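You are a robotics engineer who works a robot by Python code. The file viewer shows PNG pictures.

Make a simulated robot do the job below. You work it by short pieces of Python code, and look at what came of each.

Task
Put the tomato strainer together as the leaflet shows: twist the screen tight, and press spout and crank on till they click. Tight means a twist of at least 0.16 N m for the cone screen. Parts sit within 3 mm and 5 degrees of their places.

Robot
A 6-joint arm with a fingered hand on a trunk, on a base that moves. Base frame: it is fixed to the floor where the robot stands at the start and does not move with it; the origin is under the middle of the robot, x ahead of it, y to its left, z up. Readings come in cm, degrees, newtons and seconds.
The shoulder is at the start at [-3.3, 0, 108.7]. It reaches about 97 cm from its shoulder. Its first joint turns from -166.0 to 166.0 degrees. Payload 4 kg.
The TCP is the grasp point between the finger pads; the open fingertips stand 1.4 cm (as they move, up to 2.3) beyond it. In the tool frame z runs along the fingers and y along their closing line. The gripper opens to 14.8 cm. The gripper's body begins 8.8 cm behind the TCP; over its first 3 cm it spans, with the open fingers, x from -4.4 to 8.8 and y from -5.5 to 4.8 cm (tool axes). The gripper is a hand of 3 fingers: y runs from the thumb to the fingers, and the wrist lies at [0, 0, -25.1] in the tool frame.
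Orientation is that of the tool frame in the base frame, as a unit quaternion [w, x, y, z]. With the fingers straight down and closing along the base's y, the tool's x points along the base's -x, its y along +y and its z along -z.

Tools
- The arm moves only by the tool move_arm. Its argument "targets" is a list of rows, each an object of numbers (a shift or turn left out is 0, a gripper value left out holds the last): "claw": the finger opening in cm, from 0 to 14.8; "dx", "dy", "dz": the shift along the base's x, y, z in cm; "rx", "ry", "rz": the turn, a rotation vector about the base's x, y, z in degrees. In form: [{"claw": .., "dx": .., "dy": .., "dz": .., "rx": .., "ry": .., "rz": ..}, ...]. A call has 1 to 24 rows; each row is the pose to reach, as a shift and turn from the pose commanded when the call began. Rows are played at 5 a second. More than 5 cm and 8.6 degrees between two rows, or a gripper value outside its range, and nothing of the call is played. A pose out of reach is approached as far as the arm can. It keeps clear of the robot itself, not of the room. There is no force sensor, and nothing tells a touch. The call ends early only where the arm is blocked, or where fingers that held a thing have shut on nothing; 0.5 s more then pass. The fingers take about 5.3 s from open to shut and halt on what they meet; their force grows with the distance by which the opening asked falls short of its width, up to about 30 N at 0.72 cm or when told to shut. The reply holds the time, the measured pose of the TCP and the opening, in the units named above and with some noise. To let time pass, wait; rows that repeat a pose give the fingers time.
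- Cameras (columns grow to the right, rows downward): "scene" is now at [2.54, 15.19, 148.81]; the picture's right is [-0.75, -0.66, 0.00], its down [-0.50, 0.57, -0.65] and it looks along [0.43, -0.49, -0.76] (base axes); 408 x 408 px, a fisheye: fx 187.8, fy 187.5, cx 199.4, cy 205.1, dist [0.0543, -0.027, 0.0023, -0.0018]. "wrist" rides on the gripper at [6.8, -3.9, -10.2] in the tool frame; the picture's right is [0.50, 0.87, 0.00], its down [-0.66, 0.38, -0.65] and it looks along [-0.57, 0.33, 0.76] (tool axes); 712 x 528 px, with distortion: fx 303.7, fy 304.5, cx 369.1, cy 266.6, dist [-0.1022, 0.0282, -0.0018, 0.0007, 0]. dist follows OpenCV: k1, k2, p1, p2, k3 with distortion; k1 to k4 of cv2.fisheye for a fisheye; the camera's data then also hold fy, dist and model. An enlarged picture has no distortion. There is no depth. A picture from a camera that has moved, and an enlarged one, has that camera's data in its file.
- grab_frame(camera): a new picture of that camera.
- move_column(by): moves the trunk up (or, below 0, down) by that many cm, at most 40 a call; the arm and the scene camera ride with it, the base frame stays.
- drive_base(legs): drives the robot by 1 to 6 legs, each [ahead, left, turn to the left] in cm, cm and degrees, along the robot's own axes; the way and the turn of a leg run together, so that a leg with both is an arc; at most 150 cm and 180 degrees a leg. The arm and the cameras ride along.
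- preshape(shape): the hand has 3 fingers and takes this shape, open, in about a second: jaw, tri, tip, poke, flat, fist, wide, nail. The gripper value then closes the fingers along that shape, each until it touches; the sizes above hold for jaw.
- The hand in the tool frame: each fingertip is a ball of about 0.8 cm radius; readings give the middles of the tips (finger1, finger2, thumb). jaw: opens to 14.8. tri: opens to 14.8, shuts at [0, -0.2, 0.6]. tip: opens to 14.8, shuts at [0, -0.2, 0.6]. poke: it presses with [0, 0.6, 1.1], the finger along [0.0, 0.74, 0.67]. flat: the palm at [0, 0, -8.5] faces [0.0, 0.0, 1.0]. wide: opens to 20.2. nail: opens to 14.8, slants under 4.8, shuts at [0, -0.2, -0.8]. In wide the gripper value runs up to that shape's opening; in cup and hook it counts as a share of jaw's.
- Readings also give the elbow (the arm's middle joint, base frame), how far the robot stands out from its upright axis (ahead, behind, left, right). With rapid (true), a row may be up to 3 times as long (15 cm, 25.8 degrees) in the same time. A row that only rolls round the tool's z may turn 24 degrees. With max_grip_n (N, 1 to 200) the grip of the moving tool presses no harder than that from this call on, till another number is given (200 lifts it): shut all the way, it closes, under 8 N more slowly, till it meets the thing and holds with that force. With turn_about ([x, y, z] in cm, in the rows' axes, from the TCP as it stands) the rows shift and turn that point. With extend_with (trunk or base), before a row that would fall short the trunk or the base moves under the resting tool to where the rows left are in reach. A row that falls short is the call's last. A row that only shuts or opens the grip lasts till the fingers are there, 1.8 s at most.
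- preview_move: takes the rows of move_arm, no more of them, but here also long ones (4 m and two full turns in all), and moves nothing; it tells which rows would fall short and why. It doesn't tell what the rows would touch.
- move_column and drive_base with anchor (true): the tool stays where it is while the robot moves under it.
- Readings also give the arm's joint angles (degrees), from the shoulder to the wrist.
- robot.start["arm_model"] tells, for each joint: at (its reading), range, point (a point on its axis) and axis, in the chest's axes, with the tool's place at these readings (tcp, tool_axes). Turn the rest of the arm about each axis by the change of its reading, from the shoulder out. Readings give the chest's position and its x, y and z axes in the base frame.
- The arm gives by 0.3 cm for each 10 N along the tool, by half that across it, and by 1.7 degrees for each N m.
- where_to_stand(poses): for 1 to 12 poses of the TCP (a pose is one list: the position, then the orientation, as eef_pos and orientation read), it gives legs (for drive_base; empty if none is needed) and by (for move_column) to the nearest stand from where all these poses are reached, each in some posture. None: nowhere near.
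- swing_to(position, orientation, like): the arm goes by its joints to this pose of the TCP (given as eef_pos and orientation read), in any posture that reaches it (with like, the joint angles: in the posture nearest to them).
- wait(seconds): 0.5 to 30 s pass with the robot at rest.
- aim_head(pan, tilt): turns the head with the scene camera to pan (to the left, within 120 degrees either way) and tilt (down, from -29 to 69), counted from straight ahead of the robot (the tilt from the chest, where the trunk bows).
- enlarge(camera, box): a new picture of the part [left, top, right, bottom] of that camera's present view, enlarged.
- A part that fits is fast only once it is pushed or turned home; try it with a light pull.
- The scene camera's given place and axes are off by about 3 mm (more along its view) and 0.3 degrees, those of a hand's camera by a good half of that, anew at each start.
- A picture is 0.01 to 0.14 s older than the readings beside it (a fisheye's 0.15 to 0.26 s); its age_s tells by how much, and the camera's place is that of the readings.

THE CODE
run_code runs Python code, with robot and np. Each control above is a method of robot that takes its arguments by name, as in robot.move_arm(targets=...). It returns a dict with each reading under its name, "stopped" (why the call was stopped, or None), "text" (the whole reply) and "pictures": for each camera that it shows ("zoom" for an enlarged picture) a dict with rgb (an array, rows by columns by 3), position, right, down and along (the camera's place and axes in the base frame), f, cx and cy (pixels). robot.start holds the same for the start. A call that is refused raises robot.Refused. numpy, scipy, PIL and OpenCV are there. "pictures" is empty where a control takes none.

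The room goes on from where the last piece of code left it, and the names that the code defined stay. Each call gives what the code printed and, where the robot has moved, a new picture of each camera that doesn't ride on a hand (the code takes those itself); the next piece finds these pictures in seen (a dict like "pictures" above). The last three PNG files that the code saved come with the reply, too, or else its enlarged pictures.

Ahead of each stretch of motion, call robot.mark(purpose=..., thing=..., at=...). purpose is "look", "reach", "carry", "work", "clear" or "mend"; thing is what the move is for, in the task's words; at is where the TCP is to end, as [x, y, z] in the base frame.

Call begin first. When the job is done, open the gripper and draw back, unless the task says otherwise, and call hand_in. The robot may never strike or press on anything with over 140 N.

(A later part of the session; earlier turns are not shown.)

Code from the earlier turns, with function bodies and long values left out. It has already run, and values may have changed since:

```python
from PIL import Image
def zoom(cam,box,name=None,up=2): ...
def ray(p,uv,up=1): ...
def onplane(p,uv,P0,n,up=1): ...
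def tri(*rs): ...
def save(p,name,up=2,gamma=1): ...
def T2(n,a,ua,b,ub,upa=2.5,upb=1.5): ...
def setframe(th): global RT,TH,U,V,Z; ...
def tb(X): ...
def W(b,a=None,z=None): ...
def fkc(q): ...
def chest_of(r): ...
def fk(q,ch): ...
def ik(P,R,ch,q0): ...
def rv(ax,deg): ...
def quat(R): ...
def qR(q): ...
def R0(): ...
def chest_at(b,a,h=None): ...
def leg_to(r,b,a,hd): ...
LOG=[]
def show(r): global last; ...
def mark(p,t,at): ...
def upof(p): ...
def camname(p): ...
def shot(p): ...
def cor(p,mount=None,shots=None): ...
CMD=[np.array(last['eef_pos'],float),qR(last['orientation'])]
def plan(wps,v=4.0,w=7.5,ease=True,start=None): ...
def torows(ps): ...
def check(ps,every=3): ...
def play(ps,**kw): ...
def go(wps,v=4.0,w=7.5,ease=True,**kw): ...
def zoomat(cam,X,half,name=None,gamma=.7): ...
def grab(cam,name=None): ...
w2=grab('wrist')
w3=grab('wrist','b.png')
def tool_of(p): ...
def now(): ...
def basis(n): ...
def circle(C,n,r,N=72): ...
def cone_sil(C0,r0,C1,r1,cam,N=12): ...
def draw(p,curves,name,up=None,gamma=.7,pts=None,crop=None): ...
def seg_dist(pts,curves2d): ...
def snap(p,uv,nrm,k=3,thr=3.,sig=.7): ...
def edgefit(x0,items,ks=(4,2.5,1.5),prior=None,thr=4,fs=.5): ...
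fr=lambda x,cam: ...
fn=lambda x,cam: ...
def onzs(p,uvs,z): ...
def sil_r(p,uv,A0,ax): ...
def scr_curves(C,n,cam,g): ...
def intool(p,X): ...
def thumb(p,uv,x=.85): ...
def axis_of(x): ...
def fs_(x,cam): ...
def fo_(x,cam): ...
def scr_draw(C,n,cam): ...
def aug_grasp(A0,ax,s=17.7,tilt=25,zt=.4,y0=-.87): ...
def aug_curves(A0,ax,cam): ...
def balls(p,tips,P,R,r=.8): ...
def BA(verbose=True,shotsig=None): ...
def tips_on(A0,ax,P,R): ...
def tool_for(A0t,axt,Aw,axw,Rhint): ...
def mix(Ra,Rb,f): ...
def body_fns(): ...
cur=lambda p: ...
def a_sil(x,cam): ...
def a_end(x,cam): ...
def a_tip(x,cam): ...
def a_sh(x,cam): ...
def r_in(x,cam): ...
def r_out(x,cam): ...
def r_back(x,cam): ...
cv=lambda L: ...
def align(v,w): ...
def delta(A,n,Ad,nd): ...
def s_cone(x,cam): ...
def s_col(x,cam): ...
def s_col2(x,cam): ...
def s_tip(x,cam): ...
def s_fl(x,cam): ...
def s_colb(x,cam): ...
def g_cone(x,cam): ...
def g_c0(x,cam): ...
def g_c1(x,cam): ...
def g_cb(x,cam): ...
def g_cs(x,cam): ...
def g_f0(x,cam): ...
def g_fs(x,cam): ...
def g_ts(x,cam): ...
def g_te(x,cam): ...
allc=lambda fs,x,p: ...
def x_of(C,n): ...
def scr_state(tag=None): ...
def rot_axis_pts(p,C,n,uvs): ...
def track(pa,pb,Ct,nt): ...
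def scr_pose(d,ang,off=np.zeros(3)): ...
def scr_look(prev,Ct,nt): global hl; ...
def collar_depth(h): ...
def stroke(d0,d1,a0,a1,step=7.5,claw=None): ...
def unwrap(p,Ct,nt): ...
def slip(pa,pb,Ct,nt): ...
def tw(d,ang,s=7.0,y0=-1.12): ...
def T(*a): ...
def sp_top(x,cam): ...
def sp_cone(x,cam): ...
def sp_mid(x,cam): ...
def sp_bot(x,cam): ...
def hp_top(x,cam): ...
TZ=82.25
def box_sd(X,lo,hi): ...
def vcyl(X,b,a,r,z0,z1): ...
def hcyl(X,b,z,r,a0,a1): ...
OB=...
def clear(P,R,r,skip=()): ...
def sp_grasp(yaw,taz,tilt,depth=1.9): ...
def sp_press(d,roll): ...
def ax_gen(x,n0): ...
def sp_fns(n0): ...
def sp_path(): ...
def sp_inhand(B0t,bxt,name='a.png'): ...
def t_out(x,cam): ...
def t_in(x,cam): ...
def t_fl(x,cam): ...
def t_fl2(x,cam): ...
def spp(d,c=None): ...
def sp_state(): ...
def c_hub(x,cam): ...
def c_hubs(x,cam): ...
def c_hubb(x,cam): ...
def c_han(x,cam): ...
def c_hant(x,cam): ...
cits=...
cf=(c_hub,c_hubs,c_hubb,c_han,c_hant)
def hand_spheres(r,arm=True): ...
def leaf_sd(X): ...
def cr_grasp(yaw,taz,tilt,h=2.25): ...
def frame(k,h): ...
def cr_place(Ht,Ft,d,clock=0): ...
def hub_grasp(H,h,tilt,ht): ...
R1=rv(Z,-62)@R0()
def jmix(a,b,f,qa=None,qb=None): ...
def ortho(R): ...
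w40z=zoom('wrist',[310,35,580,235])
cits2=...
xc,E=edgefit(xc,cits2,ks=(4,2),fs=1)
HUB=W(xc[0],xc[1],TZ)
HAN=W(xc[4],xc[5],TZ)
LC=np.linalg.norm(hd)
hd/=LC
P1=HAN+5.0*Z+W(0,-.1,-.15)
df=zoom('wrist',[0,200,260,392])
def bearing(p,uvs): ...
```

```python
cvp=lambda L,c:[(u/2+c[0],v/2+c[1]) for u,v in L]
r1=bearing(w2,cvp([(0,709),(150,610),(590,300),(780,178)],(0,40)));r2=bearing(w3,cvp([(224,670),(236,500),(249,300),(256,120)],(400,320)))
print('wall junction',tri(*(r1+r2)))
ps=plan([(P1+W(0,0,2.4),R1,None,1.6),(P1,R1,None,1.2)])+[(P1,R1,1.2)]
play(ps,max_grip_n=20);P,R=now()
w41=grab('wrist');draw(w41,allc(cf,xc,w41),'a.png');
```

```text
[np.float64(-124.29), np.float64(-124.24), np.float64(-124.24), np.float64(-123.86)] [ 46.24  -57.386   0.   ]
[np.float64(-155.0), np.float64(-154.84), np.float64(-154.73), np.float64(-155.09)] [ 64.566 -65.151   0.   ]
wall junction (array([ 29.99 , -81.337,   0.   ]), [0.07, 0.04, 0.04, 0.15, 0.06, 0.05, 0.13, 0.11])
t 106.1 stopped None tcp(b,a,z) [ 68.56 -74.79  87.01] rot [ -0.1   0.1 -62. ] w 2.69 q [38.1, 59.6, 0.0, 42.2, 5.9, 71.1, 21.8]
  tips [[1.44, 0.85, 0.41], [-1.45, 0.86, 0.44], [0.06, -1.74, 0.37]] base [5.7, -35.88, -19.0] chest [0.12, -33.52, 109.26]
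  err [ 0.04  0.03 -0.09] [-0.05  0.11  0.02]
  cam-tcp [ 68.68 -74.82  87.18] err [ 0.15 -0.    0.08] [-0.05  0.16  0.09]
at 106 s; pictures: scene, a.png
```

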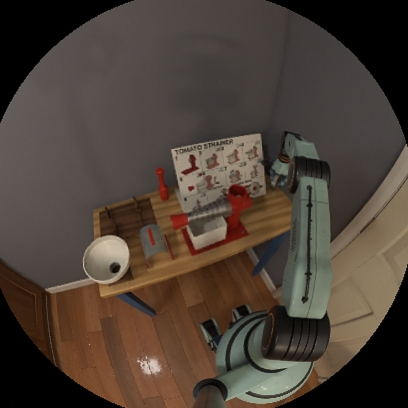

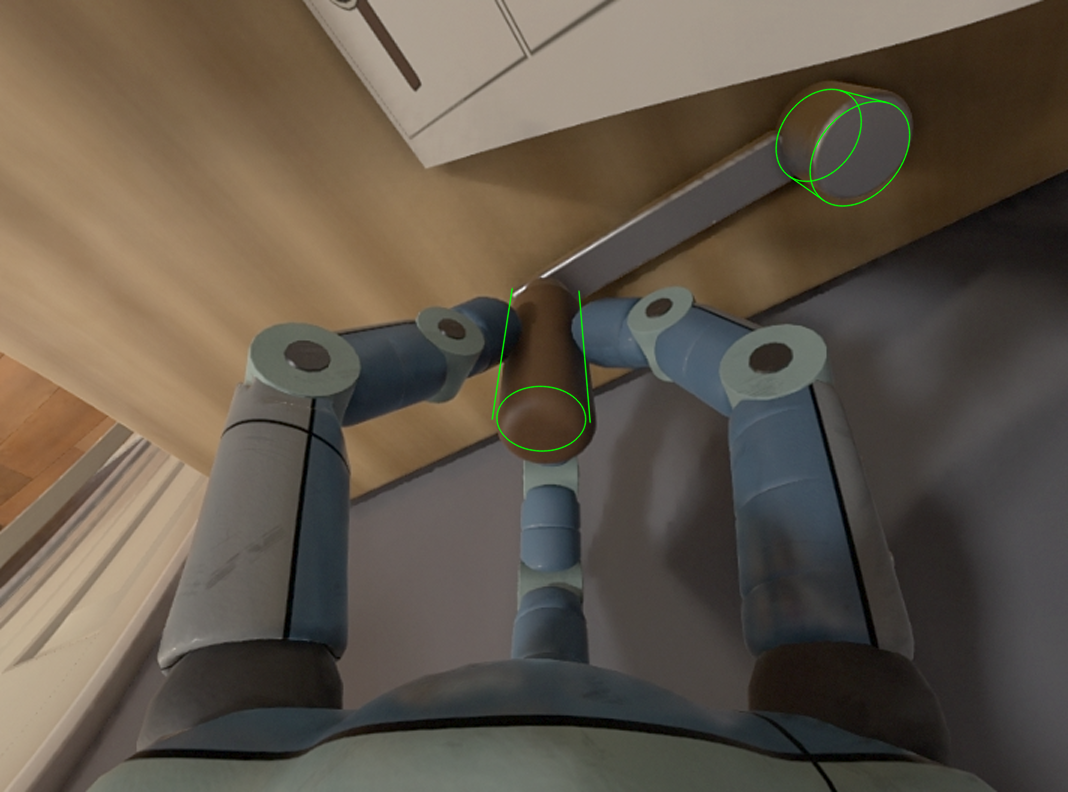

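```python
OB['wallR']=lambda X:X[:,1]+81.5
z1=tb(P1)[2];R2=rv(Z,50)@R1;P2=W(51.8,-72.3,z1)
mark('carry','crank',P2)
ps=plan([(P1+W(-.3,0,1.4),R1,None,.9),(W(58.5,-74.2,z1+2),rv(Z,8)@R1,None,3),(W(52.2,-72.5,z1+1.6),rv(Z,46)@R1),(P2+.7*Z,R2,None,.7),(P2,R2,None,.35)])
print([clear(P_,R_,1.8,('table',)) for P_,R_,_ in ps]);print([round(float(leaf_sd(tb([P_+R_@R1.T@(HUB+Z-P1)]))[0]-1.3),1) for P_,R_,_ in ps])
play(ps[:2]);w42=grab('wrist','a.png')
play(ps[2:]);P,R=now();w43=grab('wrist','b.png');h43=zoomat('scene',W(55,-68,87),11,'c.png')
```

```text
[(1.24, 'wallR'), (1.24, 'wallR'), (1.21, 'wallR'), (1.3, 'wallR'), (1.44, 'wallR'), (1.53, 'wallR'), (1.67, 'wallR'), (1.93, 'wallR'), (2.27, 'wallR'), (2.64, 'wallR'), (2.97, 'wallR'), (3.19, 'wallR'), (3.24, 'wallR'), (3.24, 'wallR'), (3.24, 'wallR')]
[4.1, 4.3, 4.0, 3.6, 2.3, 1.7, 2.1, 3.5, 5.0, 6.5, 7.6, 8.1, 8.2, 8.1, 8.1]
t 107.0 stopped None tcp(b,a,z) [ 68.35 -74.91  88.37] rot [ -0.1   0.1 -62. ] w 2.64 q [38.3, 58.3, 0.0, 42.7, 5.8, 71.9, 21.6]
  tips [[1.44, 0.85, 0.41], [-1.5, 0.86, 0.38], [0.06, -1.74, 0.37]] base [5.7, -35.88, -19.0] chest [0.12, -33.52, 109.26]
  err [ 0.09 -0.09 -0.09] [-0.05  0.11  0.02]
t 109.9 stopped None tcp(b,a,z) [ 51.93 -72.33  87.08] rot [  0.    0.  -11.9] w 2.75 q [46.8, 36.6, 0.0, 91.2, 9.4, 46.2, -41.6]
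  tips [[1.41, 0.67, 0.44], [-1.5, 0.86, 0.38], [0.06, -1.74, 0.37]] base [5.7, -35.88, -19.0] chest [0.12, -33.52, 109.26]
  err [ 0.13 -0.03 -0.02] [0.   0.   0.09]
  cam-tcp [ 52.09 -72.24  87.14] err [0.29 0.06 0.04] [-0.   -0.06  0.14]
at 110 s; pictures: scene, a.png, b.png, c.png
```

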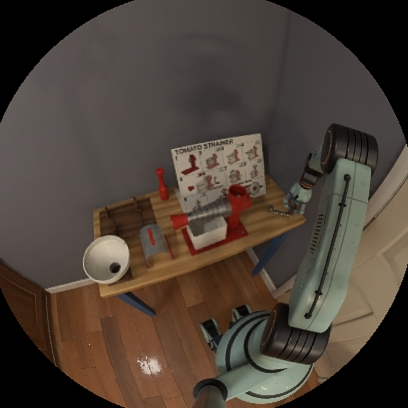

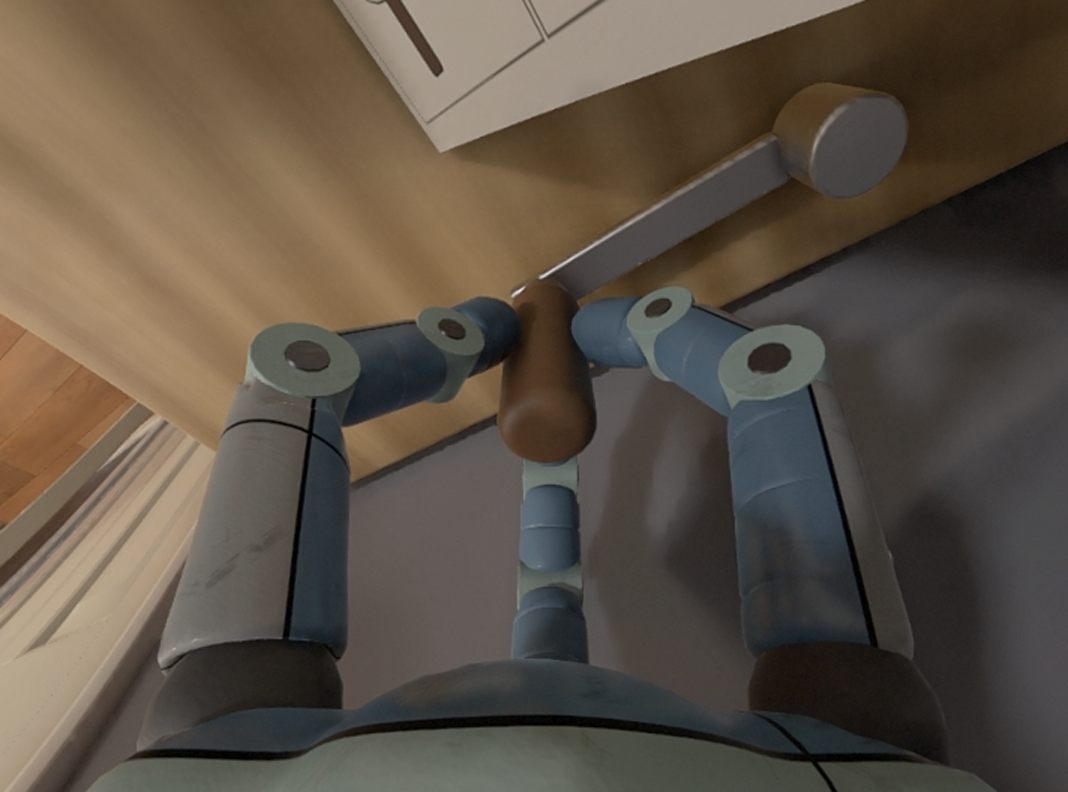

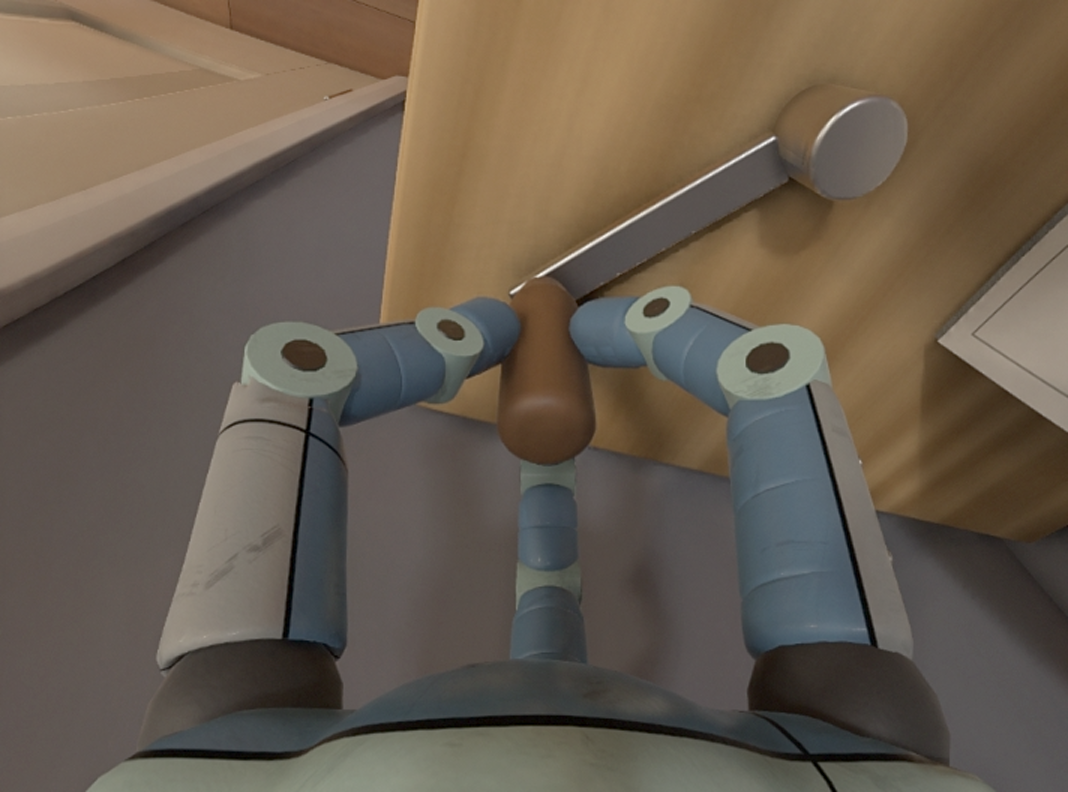

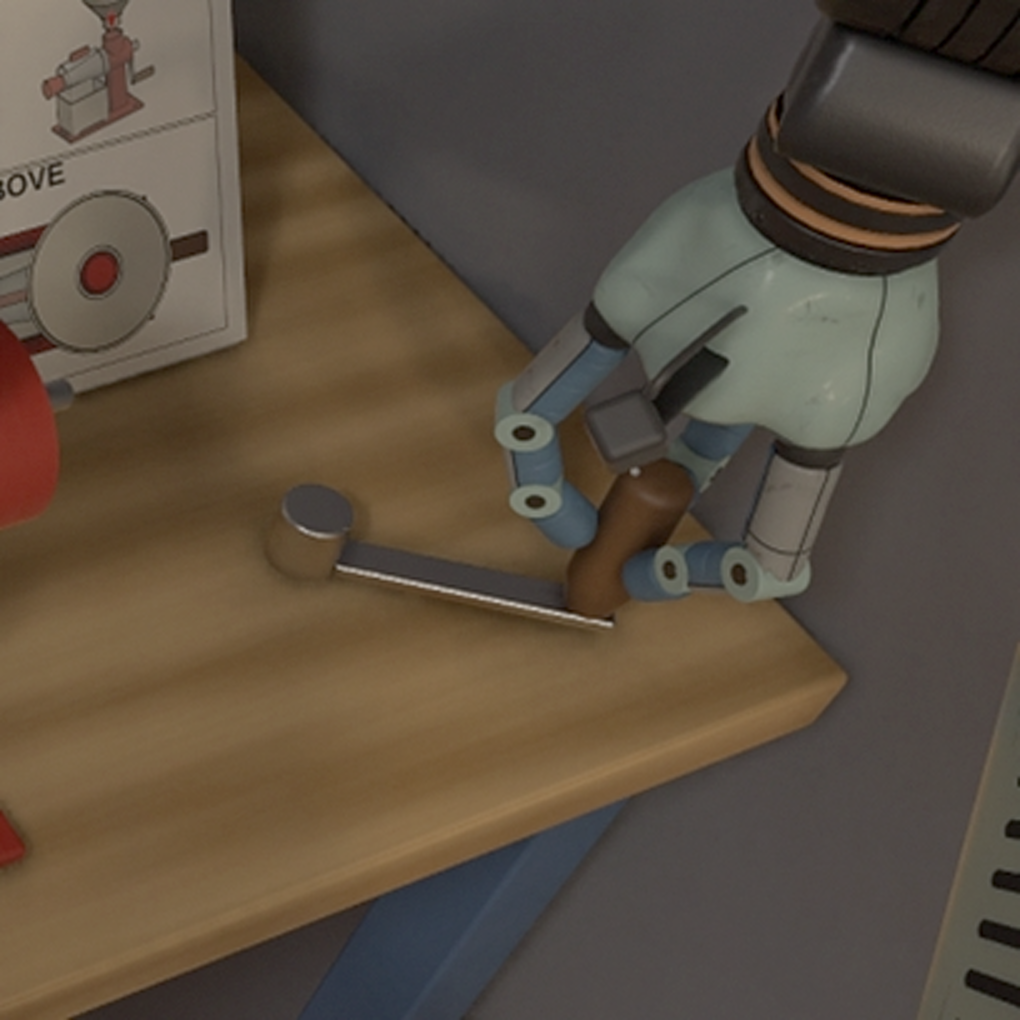

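```python
import inspect
print(CMD, tb(CMD[0]))
print(last['text'][:1500])
print(xc, OB.keys())
```

```text
[array([ 26.182, -85.   ,  87.1  ]), array([[ 0.508,  0.862,  0.   ],
       [ 0.862, -0.508,  0.   ],
       [ 0.   ,  0.   , -1.   ]])] [ 51.8 -72.3  87.1]
t: 109.9
eef_pos: [26.3, -85.07, 87.08]
orientation: [0.0, 0.868, 0.497, 0.0]
gripper_width: 2.75
shape: jaw
fingertips: [[1.41, 0.67, 0.44], [-1.5, 0.86, 0.38], [0.06, -1.74, 0.37]]
joint angles: [46.8, 36.6, 0.0, 91.2, 9.4, 46.2, -41.6]
elbow: [16.71, -58.93, 133.56]
joints allow a turn about the tool's z of: [210.0, -130.0]
trunk travel left (down, up): [-23.9, 7.8]
robot x, y, heading: [5.7, -35.88, -19.0]
stands out: [41.3, 29.7, 35.5, 46.2]
chest position: [0.12, -33.52, 109.26]
chest axes: [[0.933, -0.3218, -0.1612], [0.326, 0.9454, 0.0001], [0.1523, -0.0526, 0.9869]]
head pan, tilt: [-22.0, 50.1]
[ 78.322 -74.858  84.662   1.286  68.529 -74.719  89.576   1.181] dict_keys(['leaf', 'table', 'wallR', 'wallB', 'plunger', 'guard', 'hopper', 'body', 'screen', 'tub', 'spout'])
at 110 s; pictures: none, as the robot has not moved
```

```python
w44=zoomat('wrist',W(56,-67.5,84.5),8,'w44.png')
h44=zoomat('scene',W(56,-67.5,84.5),8,'h44.png')
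s44=grab('scene','s44.png')
```

```text
at 110 s; pictures: w44.png, h44.png, s44.png
```

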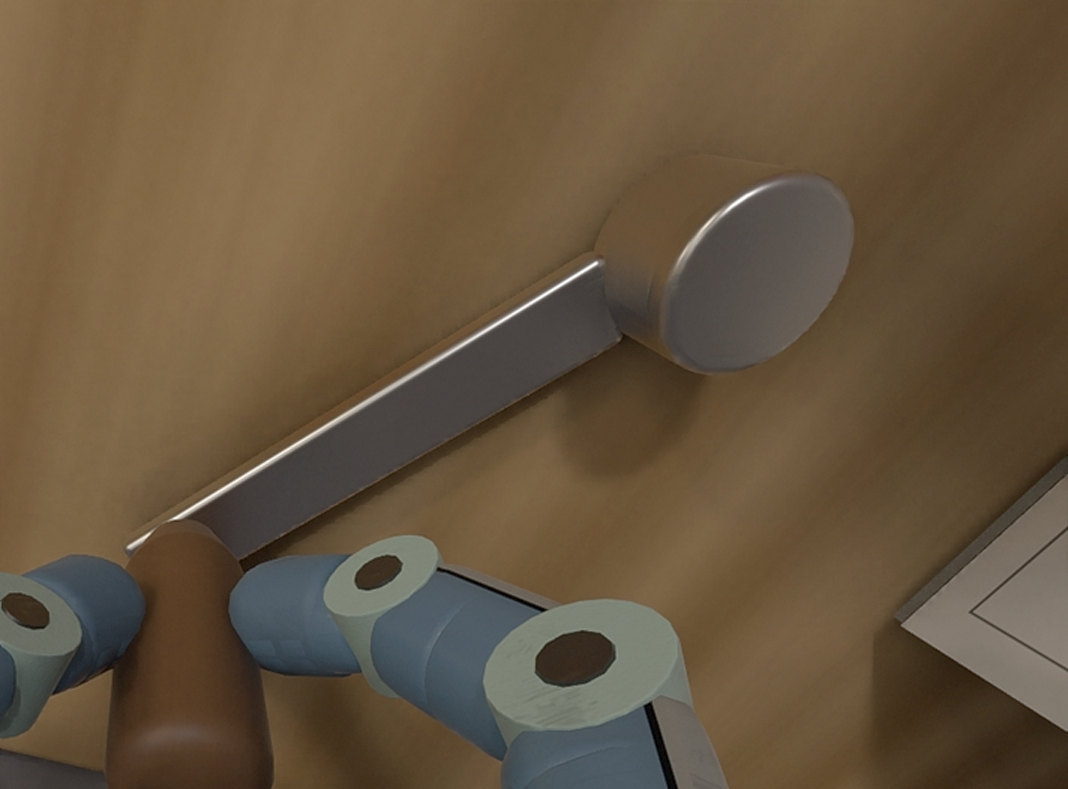

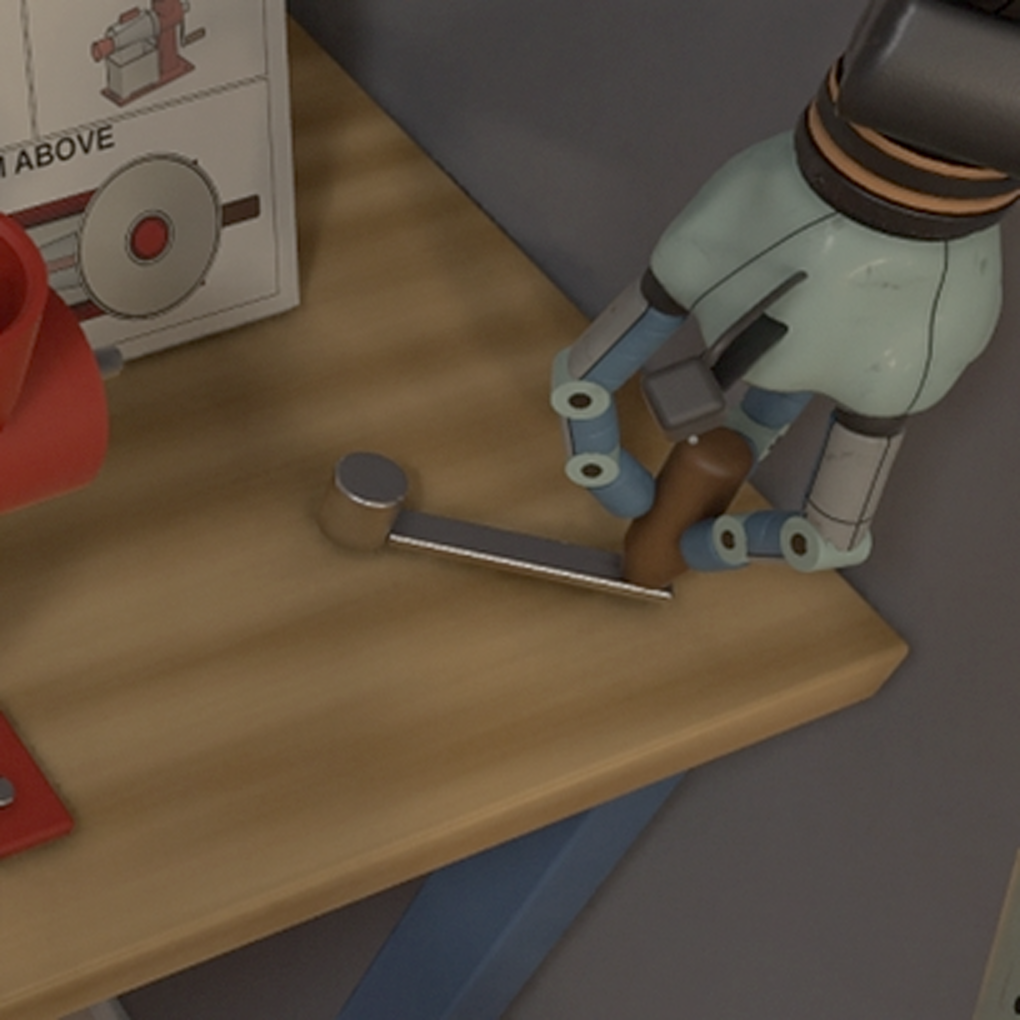

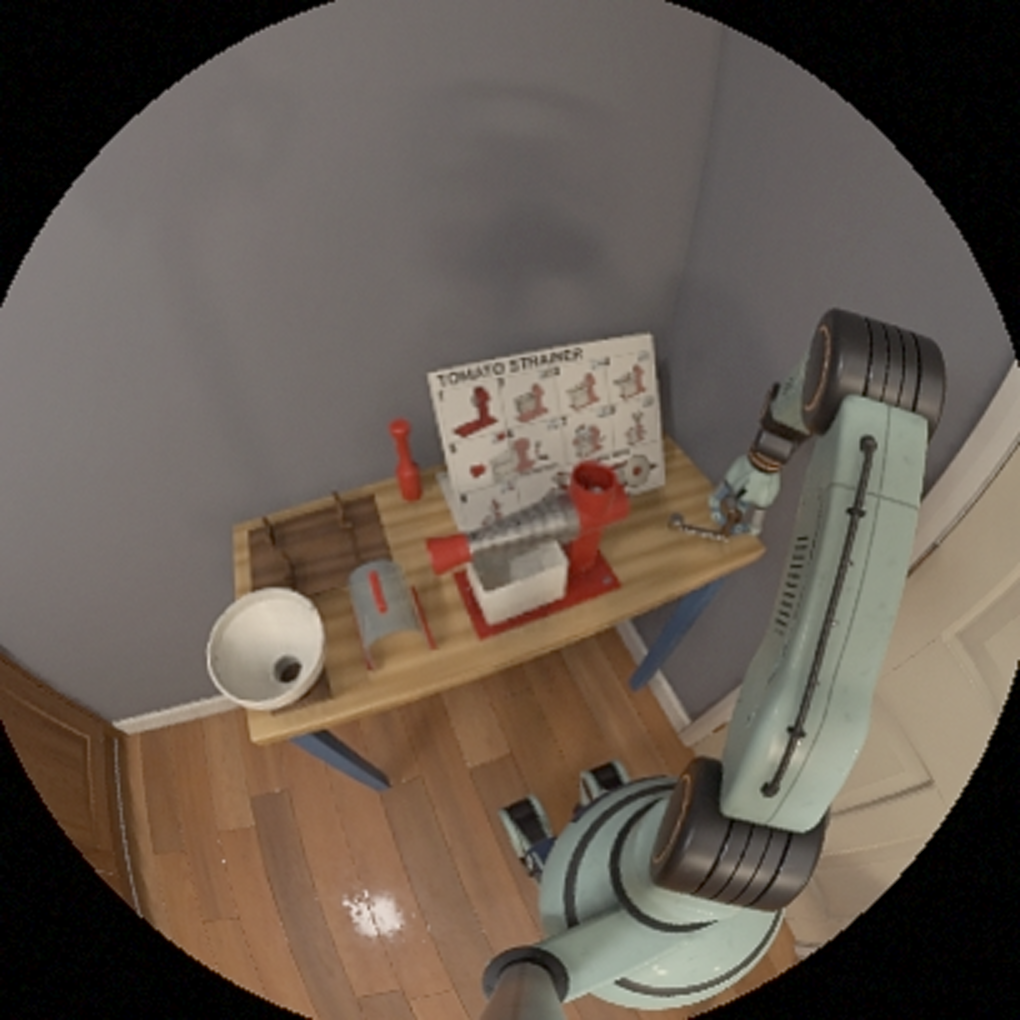

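```python
pw=[(853,228),(848,200),(828,179),(800,170),(850,262),(836,295),(810,329),(775,356),(740,370),(710,373),(684,366),(640,345),(596,245),(610,210),(640,178),(670,160),(700,154),(750,161)]
def c_hubm(x,cam): return [circle(W(x[0],x[1],x[2]-.15),Z,x[3]),circle(W(x[0],x[1],TZ+.15),Z,x[3])]+cone_sil(W(x[0],x[1],TZ+.15),x[3],W(x[0],x[1],x[2]-.15),x[3],cam,4)
x0=np.array([58.3,-64.9,84.66,1.286])
xh,E=edgefit(x0,[(w44,c_hubm,pw)],ks=(4,),prior=[2,2,.05,.02])
draw(w44,c_hubm(xh,cor(w44)['position']),'a.png')
draw(h44,c_hubm(xh,cor(h44)['position']),'b.png')
T((w44,(762,274)),(h44,(372,477)))
print(onzs(w44,[(127,548),(603,260),(621,339),(245,567),(400,468)],TZ+.55))
print(onzs(h44,[(392,538),(670,595),(405,510),(620,554)],TZ+.55))
```

```text
fit [ 57.983 -64.779  85.126   1.255] [(18, 0.48)]
[ 57.87 -64.68  85.24] [0.01, 0.01]
[[ 50.76 -72.69  82.8 ]
 [ 56.85 -65.28  82.8 ]
 [ 57.9  -66.18  82.8 ]
 [ 53.23 -72.35  82.8 ]
 [ 55.33 -69.42  82.8 ]]
[[ 56.64 -65.53  82.8 ]
 [ 50.82 -73.03  82.8 ]
 [ 57.53 -66.77  82.8 ]
 [ 52.95 -72.63  82.8 ]]
at 110 s; pictures: a.png, b.png
```

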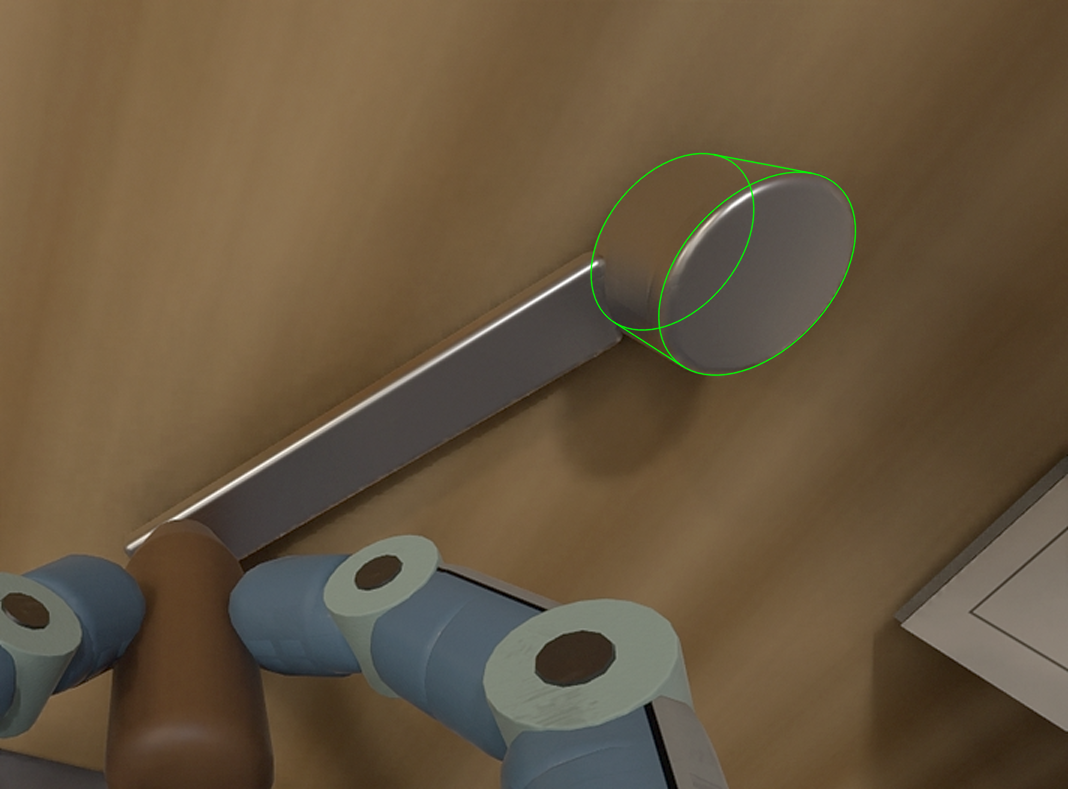

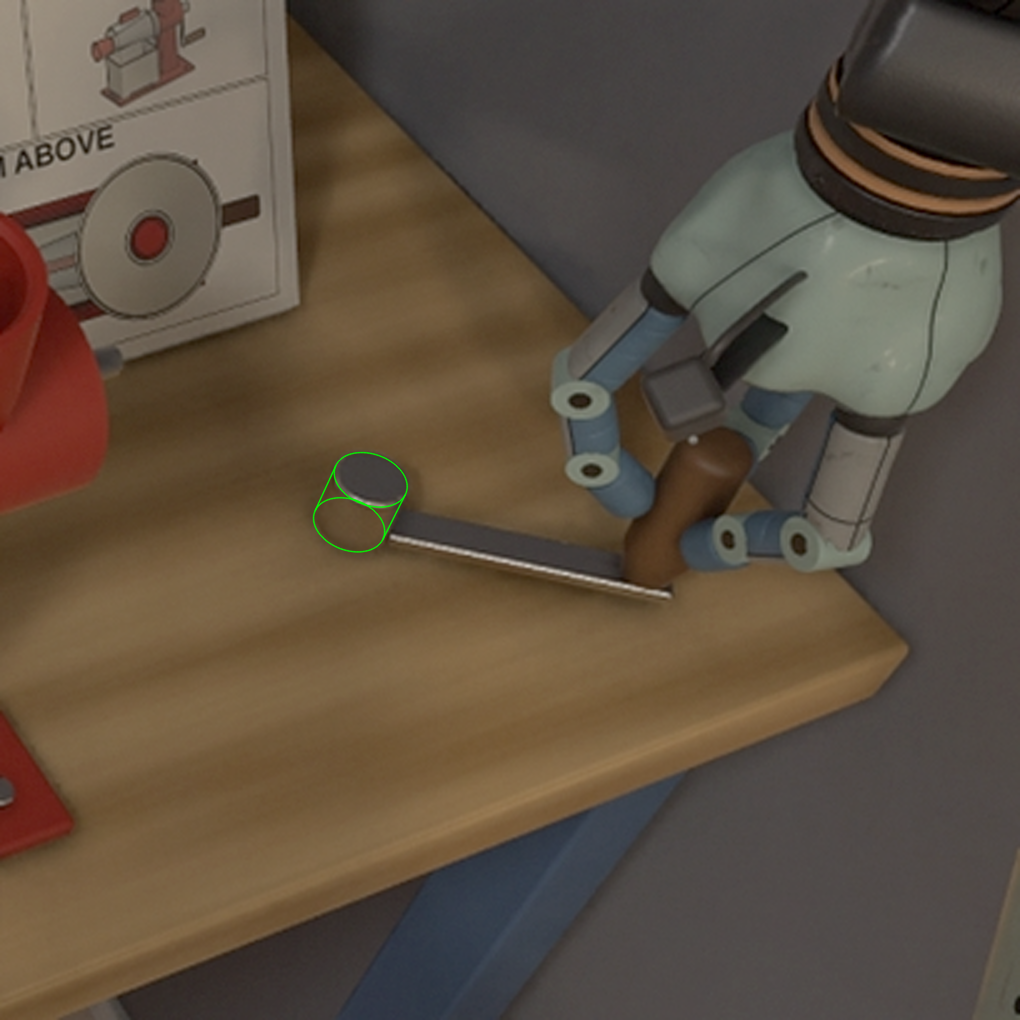

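```python
T((w44,(127,548)),(h44,(670,595)))
T((w44,(603,260)),(h44,(391,537)))
T((w44,(621,339)),(h44,(403,510)))
def c_hubn(x,cam): return [circle(W(x[0],x[1],x[2]-.15),Z,x[3]),circle(W(x[0],x[1],x[4]+.15),Z,x[3])]+cone_sil(W(x[0],x[1],x[4]+.15),x[3],W(x[0],x[1],x[2]-.15),x[3],cam,4)
ph=[(335,472),(342,457),(362,452),(385,457),(402,470),(409,488),(325,497),(320,520),(330,540),(352,549),(375,546)]
xh,E=edgefit(np.r_[x0,TZ],[(w44,c_hubn,pw),(h44,c_hubn,ph)],ks=(4,),prior=[2,2,2,.2,2])
draw(h44,c_hubn(xh,cor(h44)['position']),'b.png')
P,R=now()
print(LOG[-3:])
```

```text
[ 50.67 -72.53  83.26] [0.09, 0.09]
[ 56.59 -65.27  83.16] [0.08, 0.08]
[ 57.27 -66.1   83.63] [0.14, 0.14]
fit [ 57.885 -64.779  85.282   1.236  82.418] [(18, 0.52), (11, 0.35)]
  cam-tcp [ 52.09 -72.24  87.14] err [0.29 0.06 0.04] [-0.   -0.06  0.14]
[{'stopped': None, 'text': "t: 106.1\neef_pos: [41.29, -92.68, 87.01]\norientation: [0.0, 0.997, 0.083, -0.001]\ngripper_width: 2.69\nshape: jaw\nfingertips: [[1.44, 0.85, 0.41], [-1.45, 0.86, 0.44], [0.06, -1.74, 0.37]]\njoint angles: [38.1, 59.6, 0.0, 42.2, 5.9, 71.1, 21.8]\nelbow: [23.55, -64.43, 119.7]\njoints allow a turn about the tool's z of: [150.0, -190.0]\ntrunk travel left (down, up): [-23.9, 7.8]\nrobot x, y, heading: [5.7, -35.88, -19.0]\nstands out: [58.6, 29.7, 35.5, 48.2]\nchest position: [0.12, -33.52, 109.26]\nchest axes: [[0.933, -0.3218, -0.1611], [0.326, 0.9454, 0.0], [0.1523, -0.0526, 0.9869]]\nhead pan, tilt: [-22.0, 50.1]", 't': 106.1, 'eef_pos': [41.29, -92.68, 87.01], 'orientation': [0.0, 0.997, 0.083, -0.001], 'gripper_width': 2.69, 'shape': 'jaw', 'fingertips': [[1.44, 0.85, 0.41], [-1.45, 0.86, 0.44], [0.06, -1.74, 0.37]], 'joint angles': [38.1, 59.6, 0.0, 42.2, 5.9, 71.1, 21.8], 'elbow': [23.55, -64.43, 119.7], "joints allow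 a turn about the tool's z of": [150.0, -190.0], 'trunk travel left (down, up)': [-23.9, 7.8], 'robot x, y, heading': [5.7, -35.88, -19.0], 'stands out': [58.6, 29.7, 35.5, 48.2], 'chest position': [0.12, -33.52, 109.26], 'chest axes': [[0.933, -0.3218, -0.1611], [0.326, 0.9454, 0.0], [0.1523, -0.0526, 0.9869]], 'head pan, tilt': [-22.0, 50.1]}, {'stopped': None, 'text': "t: 107.0\neef_pos: [41.05, -92.73, 88.37]\norientation: [0.0, 0.997, 0.083, -0.001]\ngripper_width: 2.64\nshape: jaw\nfingertips: [[1.44, 0.85, 0.41], [-1.5, 0.86, 0.38], [0.06, -1.74, 0.37]]\njoint angles: [38.3, 58.3, 0.0, 42.7, 5.8, 71.9, 21.6]\nelbow: [23.13, -63.56, 120.61]\njoints allow a turn about the tool's z of: [150.0, -190.0]\ntrunk travel left (down, up): [-23.9, 7.8]\nrobot x, y, heading: [5.7, -35.88, -19.0]\nstands out: [58.4, 29.7, 35.5, 48.2]\nchest position: [0.12, -33.52, 109.26]\nchest axes: [[0.933, -0.3218, -0.1612], [0.326, 0.9454, 0.0001], [0.1523, -0.0526, 0.9869]]\nhead pan, tilt: [-22.0, 50.1]", 't': 107.0, 'eef_pos': [41.05, -92.73, 88.37], 'orientation': [0.0, 0.997, 0.083, -0.001], 'gripper_width': 2.64, 'shape': 'jaw', 'fingertips': [[1.44, 0.85, 0.41], [-1.5, 0.86, 0.38], [0.06, -1.74, 0.37]], 'joint angles': [38.3, 58.3, 0.0, 42.7, 5.8, 71.9, 21.6], 'elbow': [23.13, -63.56, 120.61], "joints allow a turn about the tool's z of": [150.0, -190.0], 'trunk travel left (down, up)': [-23.9, 7.8], 'robot x, y, heading': [5.7, -35.88, -19.0], 'stands out': [58.4, 29.7, 35.5, 48.2], 'chest position': [0.12, -33.52, 109.26], 'chest axes': [[0.933, -0.3218, -0.1612], [0.326, 0.9454, 0.0001], [0.1523, -0.0526, 0.9869]], 'head pan, tilt': [-22.0, 50.1]}, {'stopped': None, 'text': "t: 109.9\neef_pos: [26.3, -85.07, 87.08]\norientation: [0.0, 0.868, 0.497, 0.0]\ngripper_width: 2.75\nshape: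 jaw\nfingertips: [[1.41, 0.67, 0.44], [-1.5, 0.86, 0.38], [0.06, -1.74, 0.37]]\njoint angles: [46.8, 36.6, 0.0, 91.2, 9.4, 46.2, -41.6]\nelbow: [16.71, -58.93, 133.56]\njoints allow a turn about the tool's z of: [210.0, -130.0]\ntrunk travel left (down, up): [-23.9, 7.8]\nrobot x, y, heading: [5.7, -35.88, -19.0]\nstands out: [41.3, 29.7, 35.5, 46.2]\nchest position: [0.12, -33.52, 109.26]\nchest axes: [[0.933, -0.3218, -0.1612], [0.326, 0.9454, 0.0001], [0.1523, -0.0526, 0.9869]]\nhead pan, tilt: [-22.0, 50.1]", 't': 109.9, 'eef_pos': [26.3, -85.07, 87.08], 'orientation': [0.0, 0.868, 0.497, 0.0], 'gripper_width': 2.75, 'shape': 'jaw', 'fingertips': [[1.41, 0.67, 0.44], [-1.5, 0.86, 0.38], [0.06, -1.74, 0.37]], 'joint angles': [46.8, 36.6, 0.0, 91.2, 9.4, 46.2, -41.6], 'elbow': [16.71, -58.93, 133.56], "joints allow a turn about the tool's z of": [210.0, -130.0], 'trunk travel left (down, up)': [-23.9, 7.8], 'robot x, y, heading': [5.7, -35.88, -19.0], 'stands out': [41.3, 29.7, 35.5, 46.2], 'chest position': [0.12, -33.52, 109.26], 'chest axes': [[0.933, -0.3218, -0.1612], [0.326, 0.9454, 0.0001], [0.1523, -0.0526, 0.9869]], 'head pan, tilt': [-22.0, 50.1]}]
at 110 s; pictures: b.png
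```

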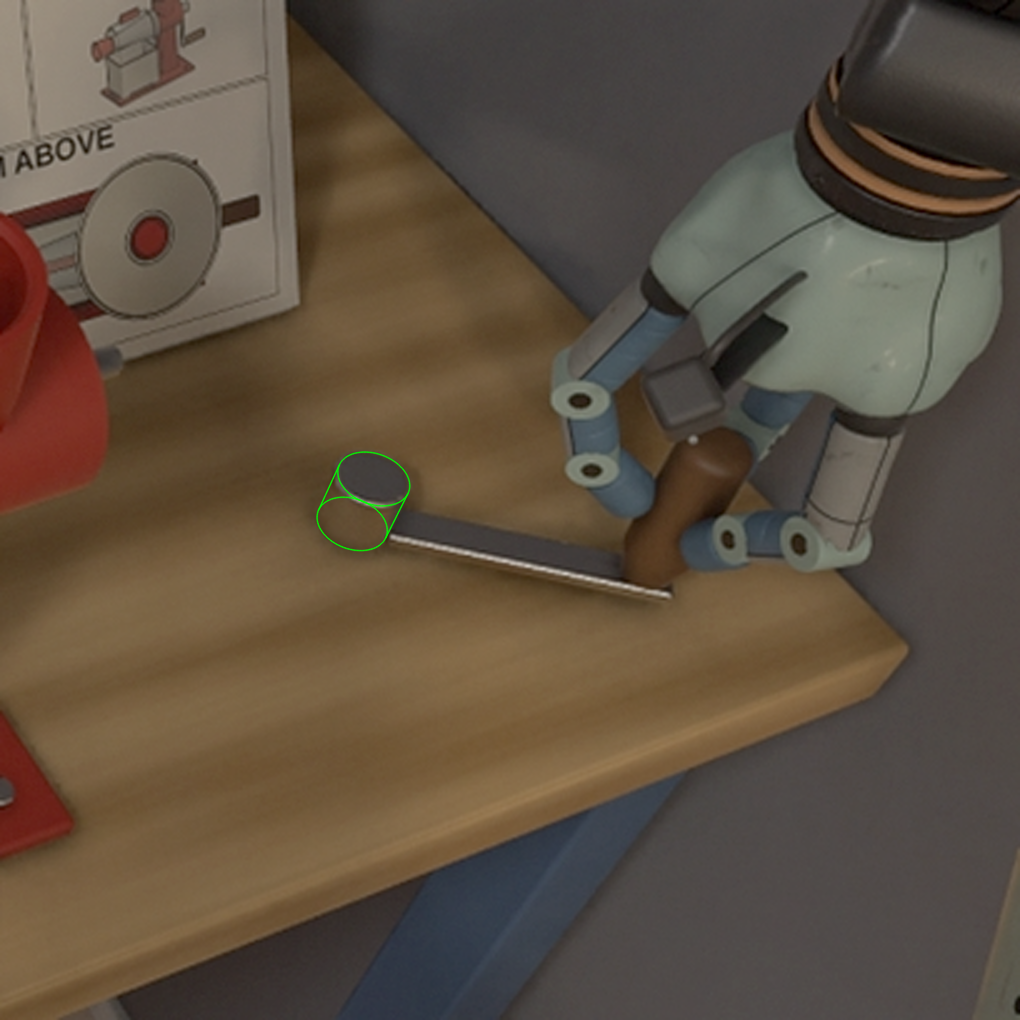

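```python
Hb=W(57.95,-64.78,TZ);Hn=W(51.85,-72.3,TZ)
h=(Hb-Hn)/np.linalg.norm(Hb-Hn);print(np.linalg.norm(Hb-Hn),np.degrees(np.arctan2(tb(h)[1],tb(h)[0])))
ch=chest_of(last)
for tilt in (13,16,19,22):
  for off in (0,15,25,40):
    hh=rv(Z,off)@h
    P,R=hub_grasp(Hb,hh,tilt,1.6)
    q,e,ok=ik(P,R,ch,last['joint angles'])
    Ht=(Hb-P)@R;Ft=R.T@frame(Z,h)
    o=[]
    for d in (-.4,2.2):
        Pp,Rp=cr_place(Ht,Ft,d);qq,e,ok2=ik(Pp,Rp,ch,[45,52,0,72,50,113,-89]);o.append((tb(Pp-25.1*Rp[:,2]).round(1),qq.round(0),ok2))
    rr=1.85;tips=np.array([[rr*.866,rr*.5,.4],[-rr*.866,rr*.5,.4],[0,-rr,.4]])
    print(tilt,off,'tips z',((P+tips@R.T)[:,2]-TZ).round(2),q.round(0),clear(P,R,3.2,skip=('table',)));print('    ',*o[0],*o[1])
```

```text
9.682995404315758 50.95206498291663
13 0 tips z [1.38 2.   2.  ] [ 31.  38.   0.  92. -12.  45. -13.] (5.44, 'body')
     [ 57.1 -77.3 104. ] [ 46.  54.   0.  71.  51. 115. -89.] False [ 57.1 -74.7 104. ] [ 44.  51.   0.  77.  51. 112. -90.] True
13 15 tips z [1.38 2.   2.  ] [ 31.  37.   0.  95. -13.  39. -27.] (6.32, 'body')
     [ 55.6 -77.3 103.8] [  47.   53.    0.   74.   53.  113. -104.] True [ 55.6 -74.7 103.8] [  45.   50.    0.   80.   53.  110. -106.] True
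13 25 tips z [1.38 2.   2.  ] [ 31.  35.   0.  98. -13.  36. -36.] (6.56, 'leaf')
     [ 54.7 -77.3 103.4] [  47.   52.    0.   76.   54.  112. -115.] True [ 54.7 -74.7 103.4] [  46.   50.    0.   81.   55.  110. -116.] True
13 40 tips z [1.38 2.   2.  ] [ 31.  34.   0. 101. -12.  31. -52.] (6.12, 'leaf')
     [ 53.4 -77.3 102.6] [  48.   52.    0.   78.   57.  112. -130.] True [ 53.4 -74.7 102.6] [  46.   50.    0.   84.   57.  109. -132.] True
16 0 tips z [1.28 2.05 2.05] [ 29.  39.   0.  91. -16.  46.  -9.] (5.08, 'body')
     [ 57.1 -77.  105.3] [ 46.  52.   0.  72.  50. 113. -89.] True [ 57.1 -74.4 105.3] [ 44.  50.   0.  78.  50. 110. -90.] True
16 15 tips z [1.28 2.05 2.05] [ 29.  37.   0.  96. -18.  40. -21.] (5.9, 'body')
     [ 55.3 -77.  105. ] [  47.   51.    0.   76.   52.  111. -104.] True [ 55.3 -74.4 105. ] [  45.   48.    0.   81.   53.  108. -106.] True
16 25 tips z [1.28 2.05 2.05] [ 29.  35.   0.  98. -19.  35. -30.] (6.58, 'leaf')
     [ 54.1 -77.  104.6] [  48.   50.    0.   78.   54.  110. -115.] True [ 54.1 -74.4 104.6] [  46.   48.    0.   83.   54.  107. -116.] True
16 40 tips z [1.28 2.05 2.05] [ 30.  34.   0. 102. -19.  29. -45.] (6.15, 'leaf')
     [ 52.6 -77.  103.6] [  49.   50.    0.   81.   57.  109. -131.] True [ 52.6 -74.4 103.6] [  47.   48.    0.   86.   57.  106. -132.] True
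19 0 tips z [1.19 2.09 2.09] [ 28.  39.   0.  90. -20.  47.  -5.] (4.76, 'body')
     [ 57.1 -76.6 106.6] [ 45.  51.   0.  73.  48. 111. -89.] True [ 57.1 -74.  106.6] [ 44.  48.   0.  79.  49. 108. -90.] True
19 15 tips z [1.19 2.09 2.09] [ 28.  37.   0.  96. -23.  40. -16.] (5.52, 'body')
     [ 55.  -76.6 106.3] [  47.   49.    0.   78.   51.  108. -105.] True [ 55.  -74.  106.3] [  45.   46.    0.   83.   52.  105. -106.] True
19 25 tips z [1.19 2.09 2.09] [ 28.  35.   0.  99. -25.  35. -24.] (6.55, 'body')
     [ 53.6 -76.6 105.8] [  48.   48.    0.   80.   53.  107. -115.] True [ 53.6 -74.  105.8] [  46.   46.    0.   85.   54.  104. -117.] True
19 40 tips z [1.19 2.09 2.09] [ 29.  33.   0. 104. -26.  28. -37.] (6.18, 'leaf')
     [ 51.8 -76.6 104.6] [  49.   48.    0.   83.   57.  106. -131.] True [ 51.8 -74.  104.6] [  47.   46.    0.   88.   57.  103. -133.] True
22 0 tips z [1.09 2.13 2.13] [ 27.  40.   0.  90. -23.  49.  -1.] (4.51, 'body')
     [ 57.1 -76.1 107.8] [ 45.  49.   0.  74.  47. 109. -89.] True [ 57.1 -73.5 107.8] [ 44.  46.   0.  80.  48. 106. -90.] True
22 15 tips z [1.09 2.13 2.13] [ 26.  37.   0.  96. -28.  41. -11.] (5.19, 'body')
     [ 54.6 -76.1 107.5] [  47.   47.    0.   79.   50.  105. -105.] True [ 54.7 -73.5 107.5] [  45.   44.    0.   84.   51.  102. -106.] True
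22 25 tips z [1.09 2.13 2.13] [ 27.  35.   0. 100. -31.  35. -17.] (5.52, 'body')
     [ 53.1 -76.1 106.9] [  48.   46.    0.   82.   53.  104. -115.] True [ 53.1 -73.5 106.9] [  46.   44.    0.   87.   54.  101. -117.] True
22 40 tips z [1.09 2.13 2.13] [ 28.  33.   0. 105. -35.  27. -28.] (5.13, 'body')
     [ 50.9 -76.1 105.6] [  49.   46.    0.   86.   57.  103. -131.] True [ 51.  -73.5 105.6] [  48.   44.    0.   91.   58.  101. -133.] True
at 110 s; pictures: none, as the robot has not moved
```

```python
def cyl_sd(C,r,z0,z1):
    def f(X):
        dr=np.hypot(X[:,0]-C[0],X[:,1]-C[1])-r;dz=np.maximum(z0-X[:,2],X[:,2]-z1)
        return np.hypot(np.maximum(dr,0),np.maximum(dz,0))+np.minimum(np.maximum(dr,dz),0)
    return f
OB['handle']=cyl_sd(tb(Hn),1.2,TZ,89.9);OB['hub']=cyl_sd(tb(Hb),1.27,TZ,85.25)
hh=rv(Z,20)@h
Pg,Rg=hub_grasp(Hb,hh,18,1.6)
Ppre=Pg+3.9*Z+.4*hh
wps=[(CMD[0]+4.2*h+1.0*Z,CMD[1],5.0),(Ppre,Rg,5.0)]
ps=plan(wps,v=3,w=7.5)
for p in ps: print(tb(p[0]).round(1),clear(p[0],p[1],3.3))
for f in (.25,.5,.75,1): print(clear(Ppre+(Pg-Ppre)*f,Rg,2.8),clear(Ppre+(Pg-Ppre)*f,Rg,2.8,skip=('table',)))
```

```text
[ 52.8 -71.1  87.5] (0.67, 'handle')
[ 54.4 -69.2  88.1] (1.45, 'handle')
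[ 55.5 -67.7  88.2] (1.24, 'hub')
[ 56.5 -66.4  88.3] (1.08, 'hub')
[ 57.4 -65.3  88.3] (1.24, 'hub')
[ 58.  -64.5  88.3] (1.7, 'hub')
[ 58.1 -64.2  88.3] (1.83, 'hub')
(0.94, 'hub') (0.94, 'hub')
(0.71, 'hub') (0.71, 'hub')
(0.57, 'hub') (0.57, 'hub')
(-0.15, 'table') (0.51, 'hub')
at 110 s; pictures: none, as the robot has not moved
```

```python
mark('reach','crank',Pg)
r=play([(CMD[0],CMD[1],5.0)]+ps[:4]+[(p[0],p[1],3.6) for p in ps[4:]],max_grip_n=30)
now()
w45=zoomat('wrist',Hb+1.4*Z-1.5*h,5.5,'w45.png')
h45=zoomat('scene',W(56,-67.5,84.5),8,'h45.png')
w45f=grab('wrist','w45f.png')
```

```text
t 112.9 stopped None tcp(b,a,z) [ 58.27 -64.31  88.32] rot [-16.6   7.3  11.2] w 3.54 q [28.1, 32.0, 0.0, 97.0, -20.5, 41.4, -24.1]
  tips [[2.03, 1.25, 0.46], [-2.0, 1.09, 0.48], [-0.07, -2.49, 0.55]] base [5.7, -35.88, -19.0] chest [0.11, -33.52, 109.26]
  err [ 0.12 -0.08 -0.  ] [-0.18 -0.17  0.36]
  cam-tcp [ 58.24 -64.32  88.36] err [ 0.1  -0.09  0.04] [-0.06 -0.2   0.35]
at 113 s; pictures: scene, w45.png, h45.png, w45f.png
```

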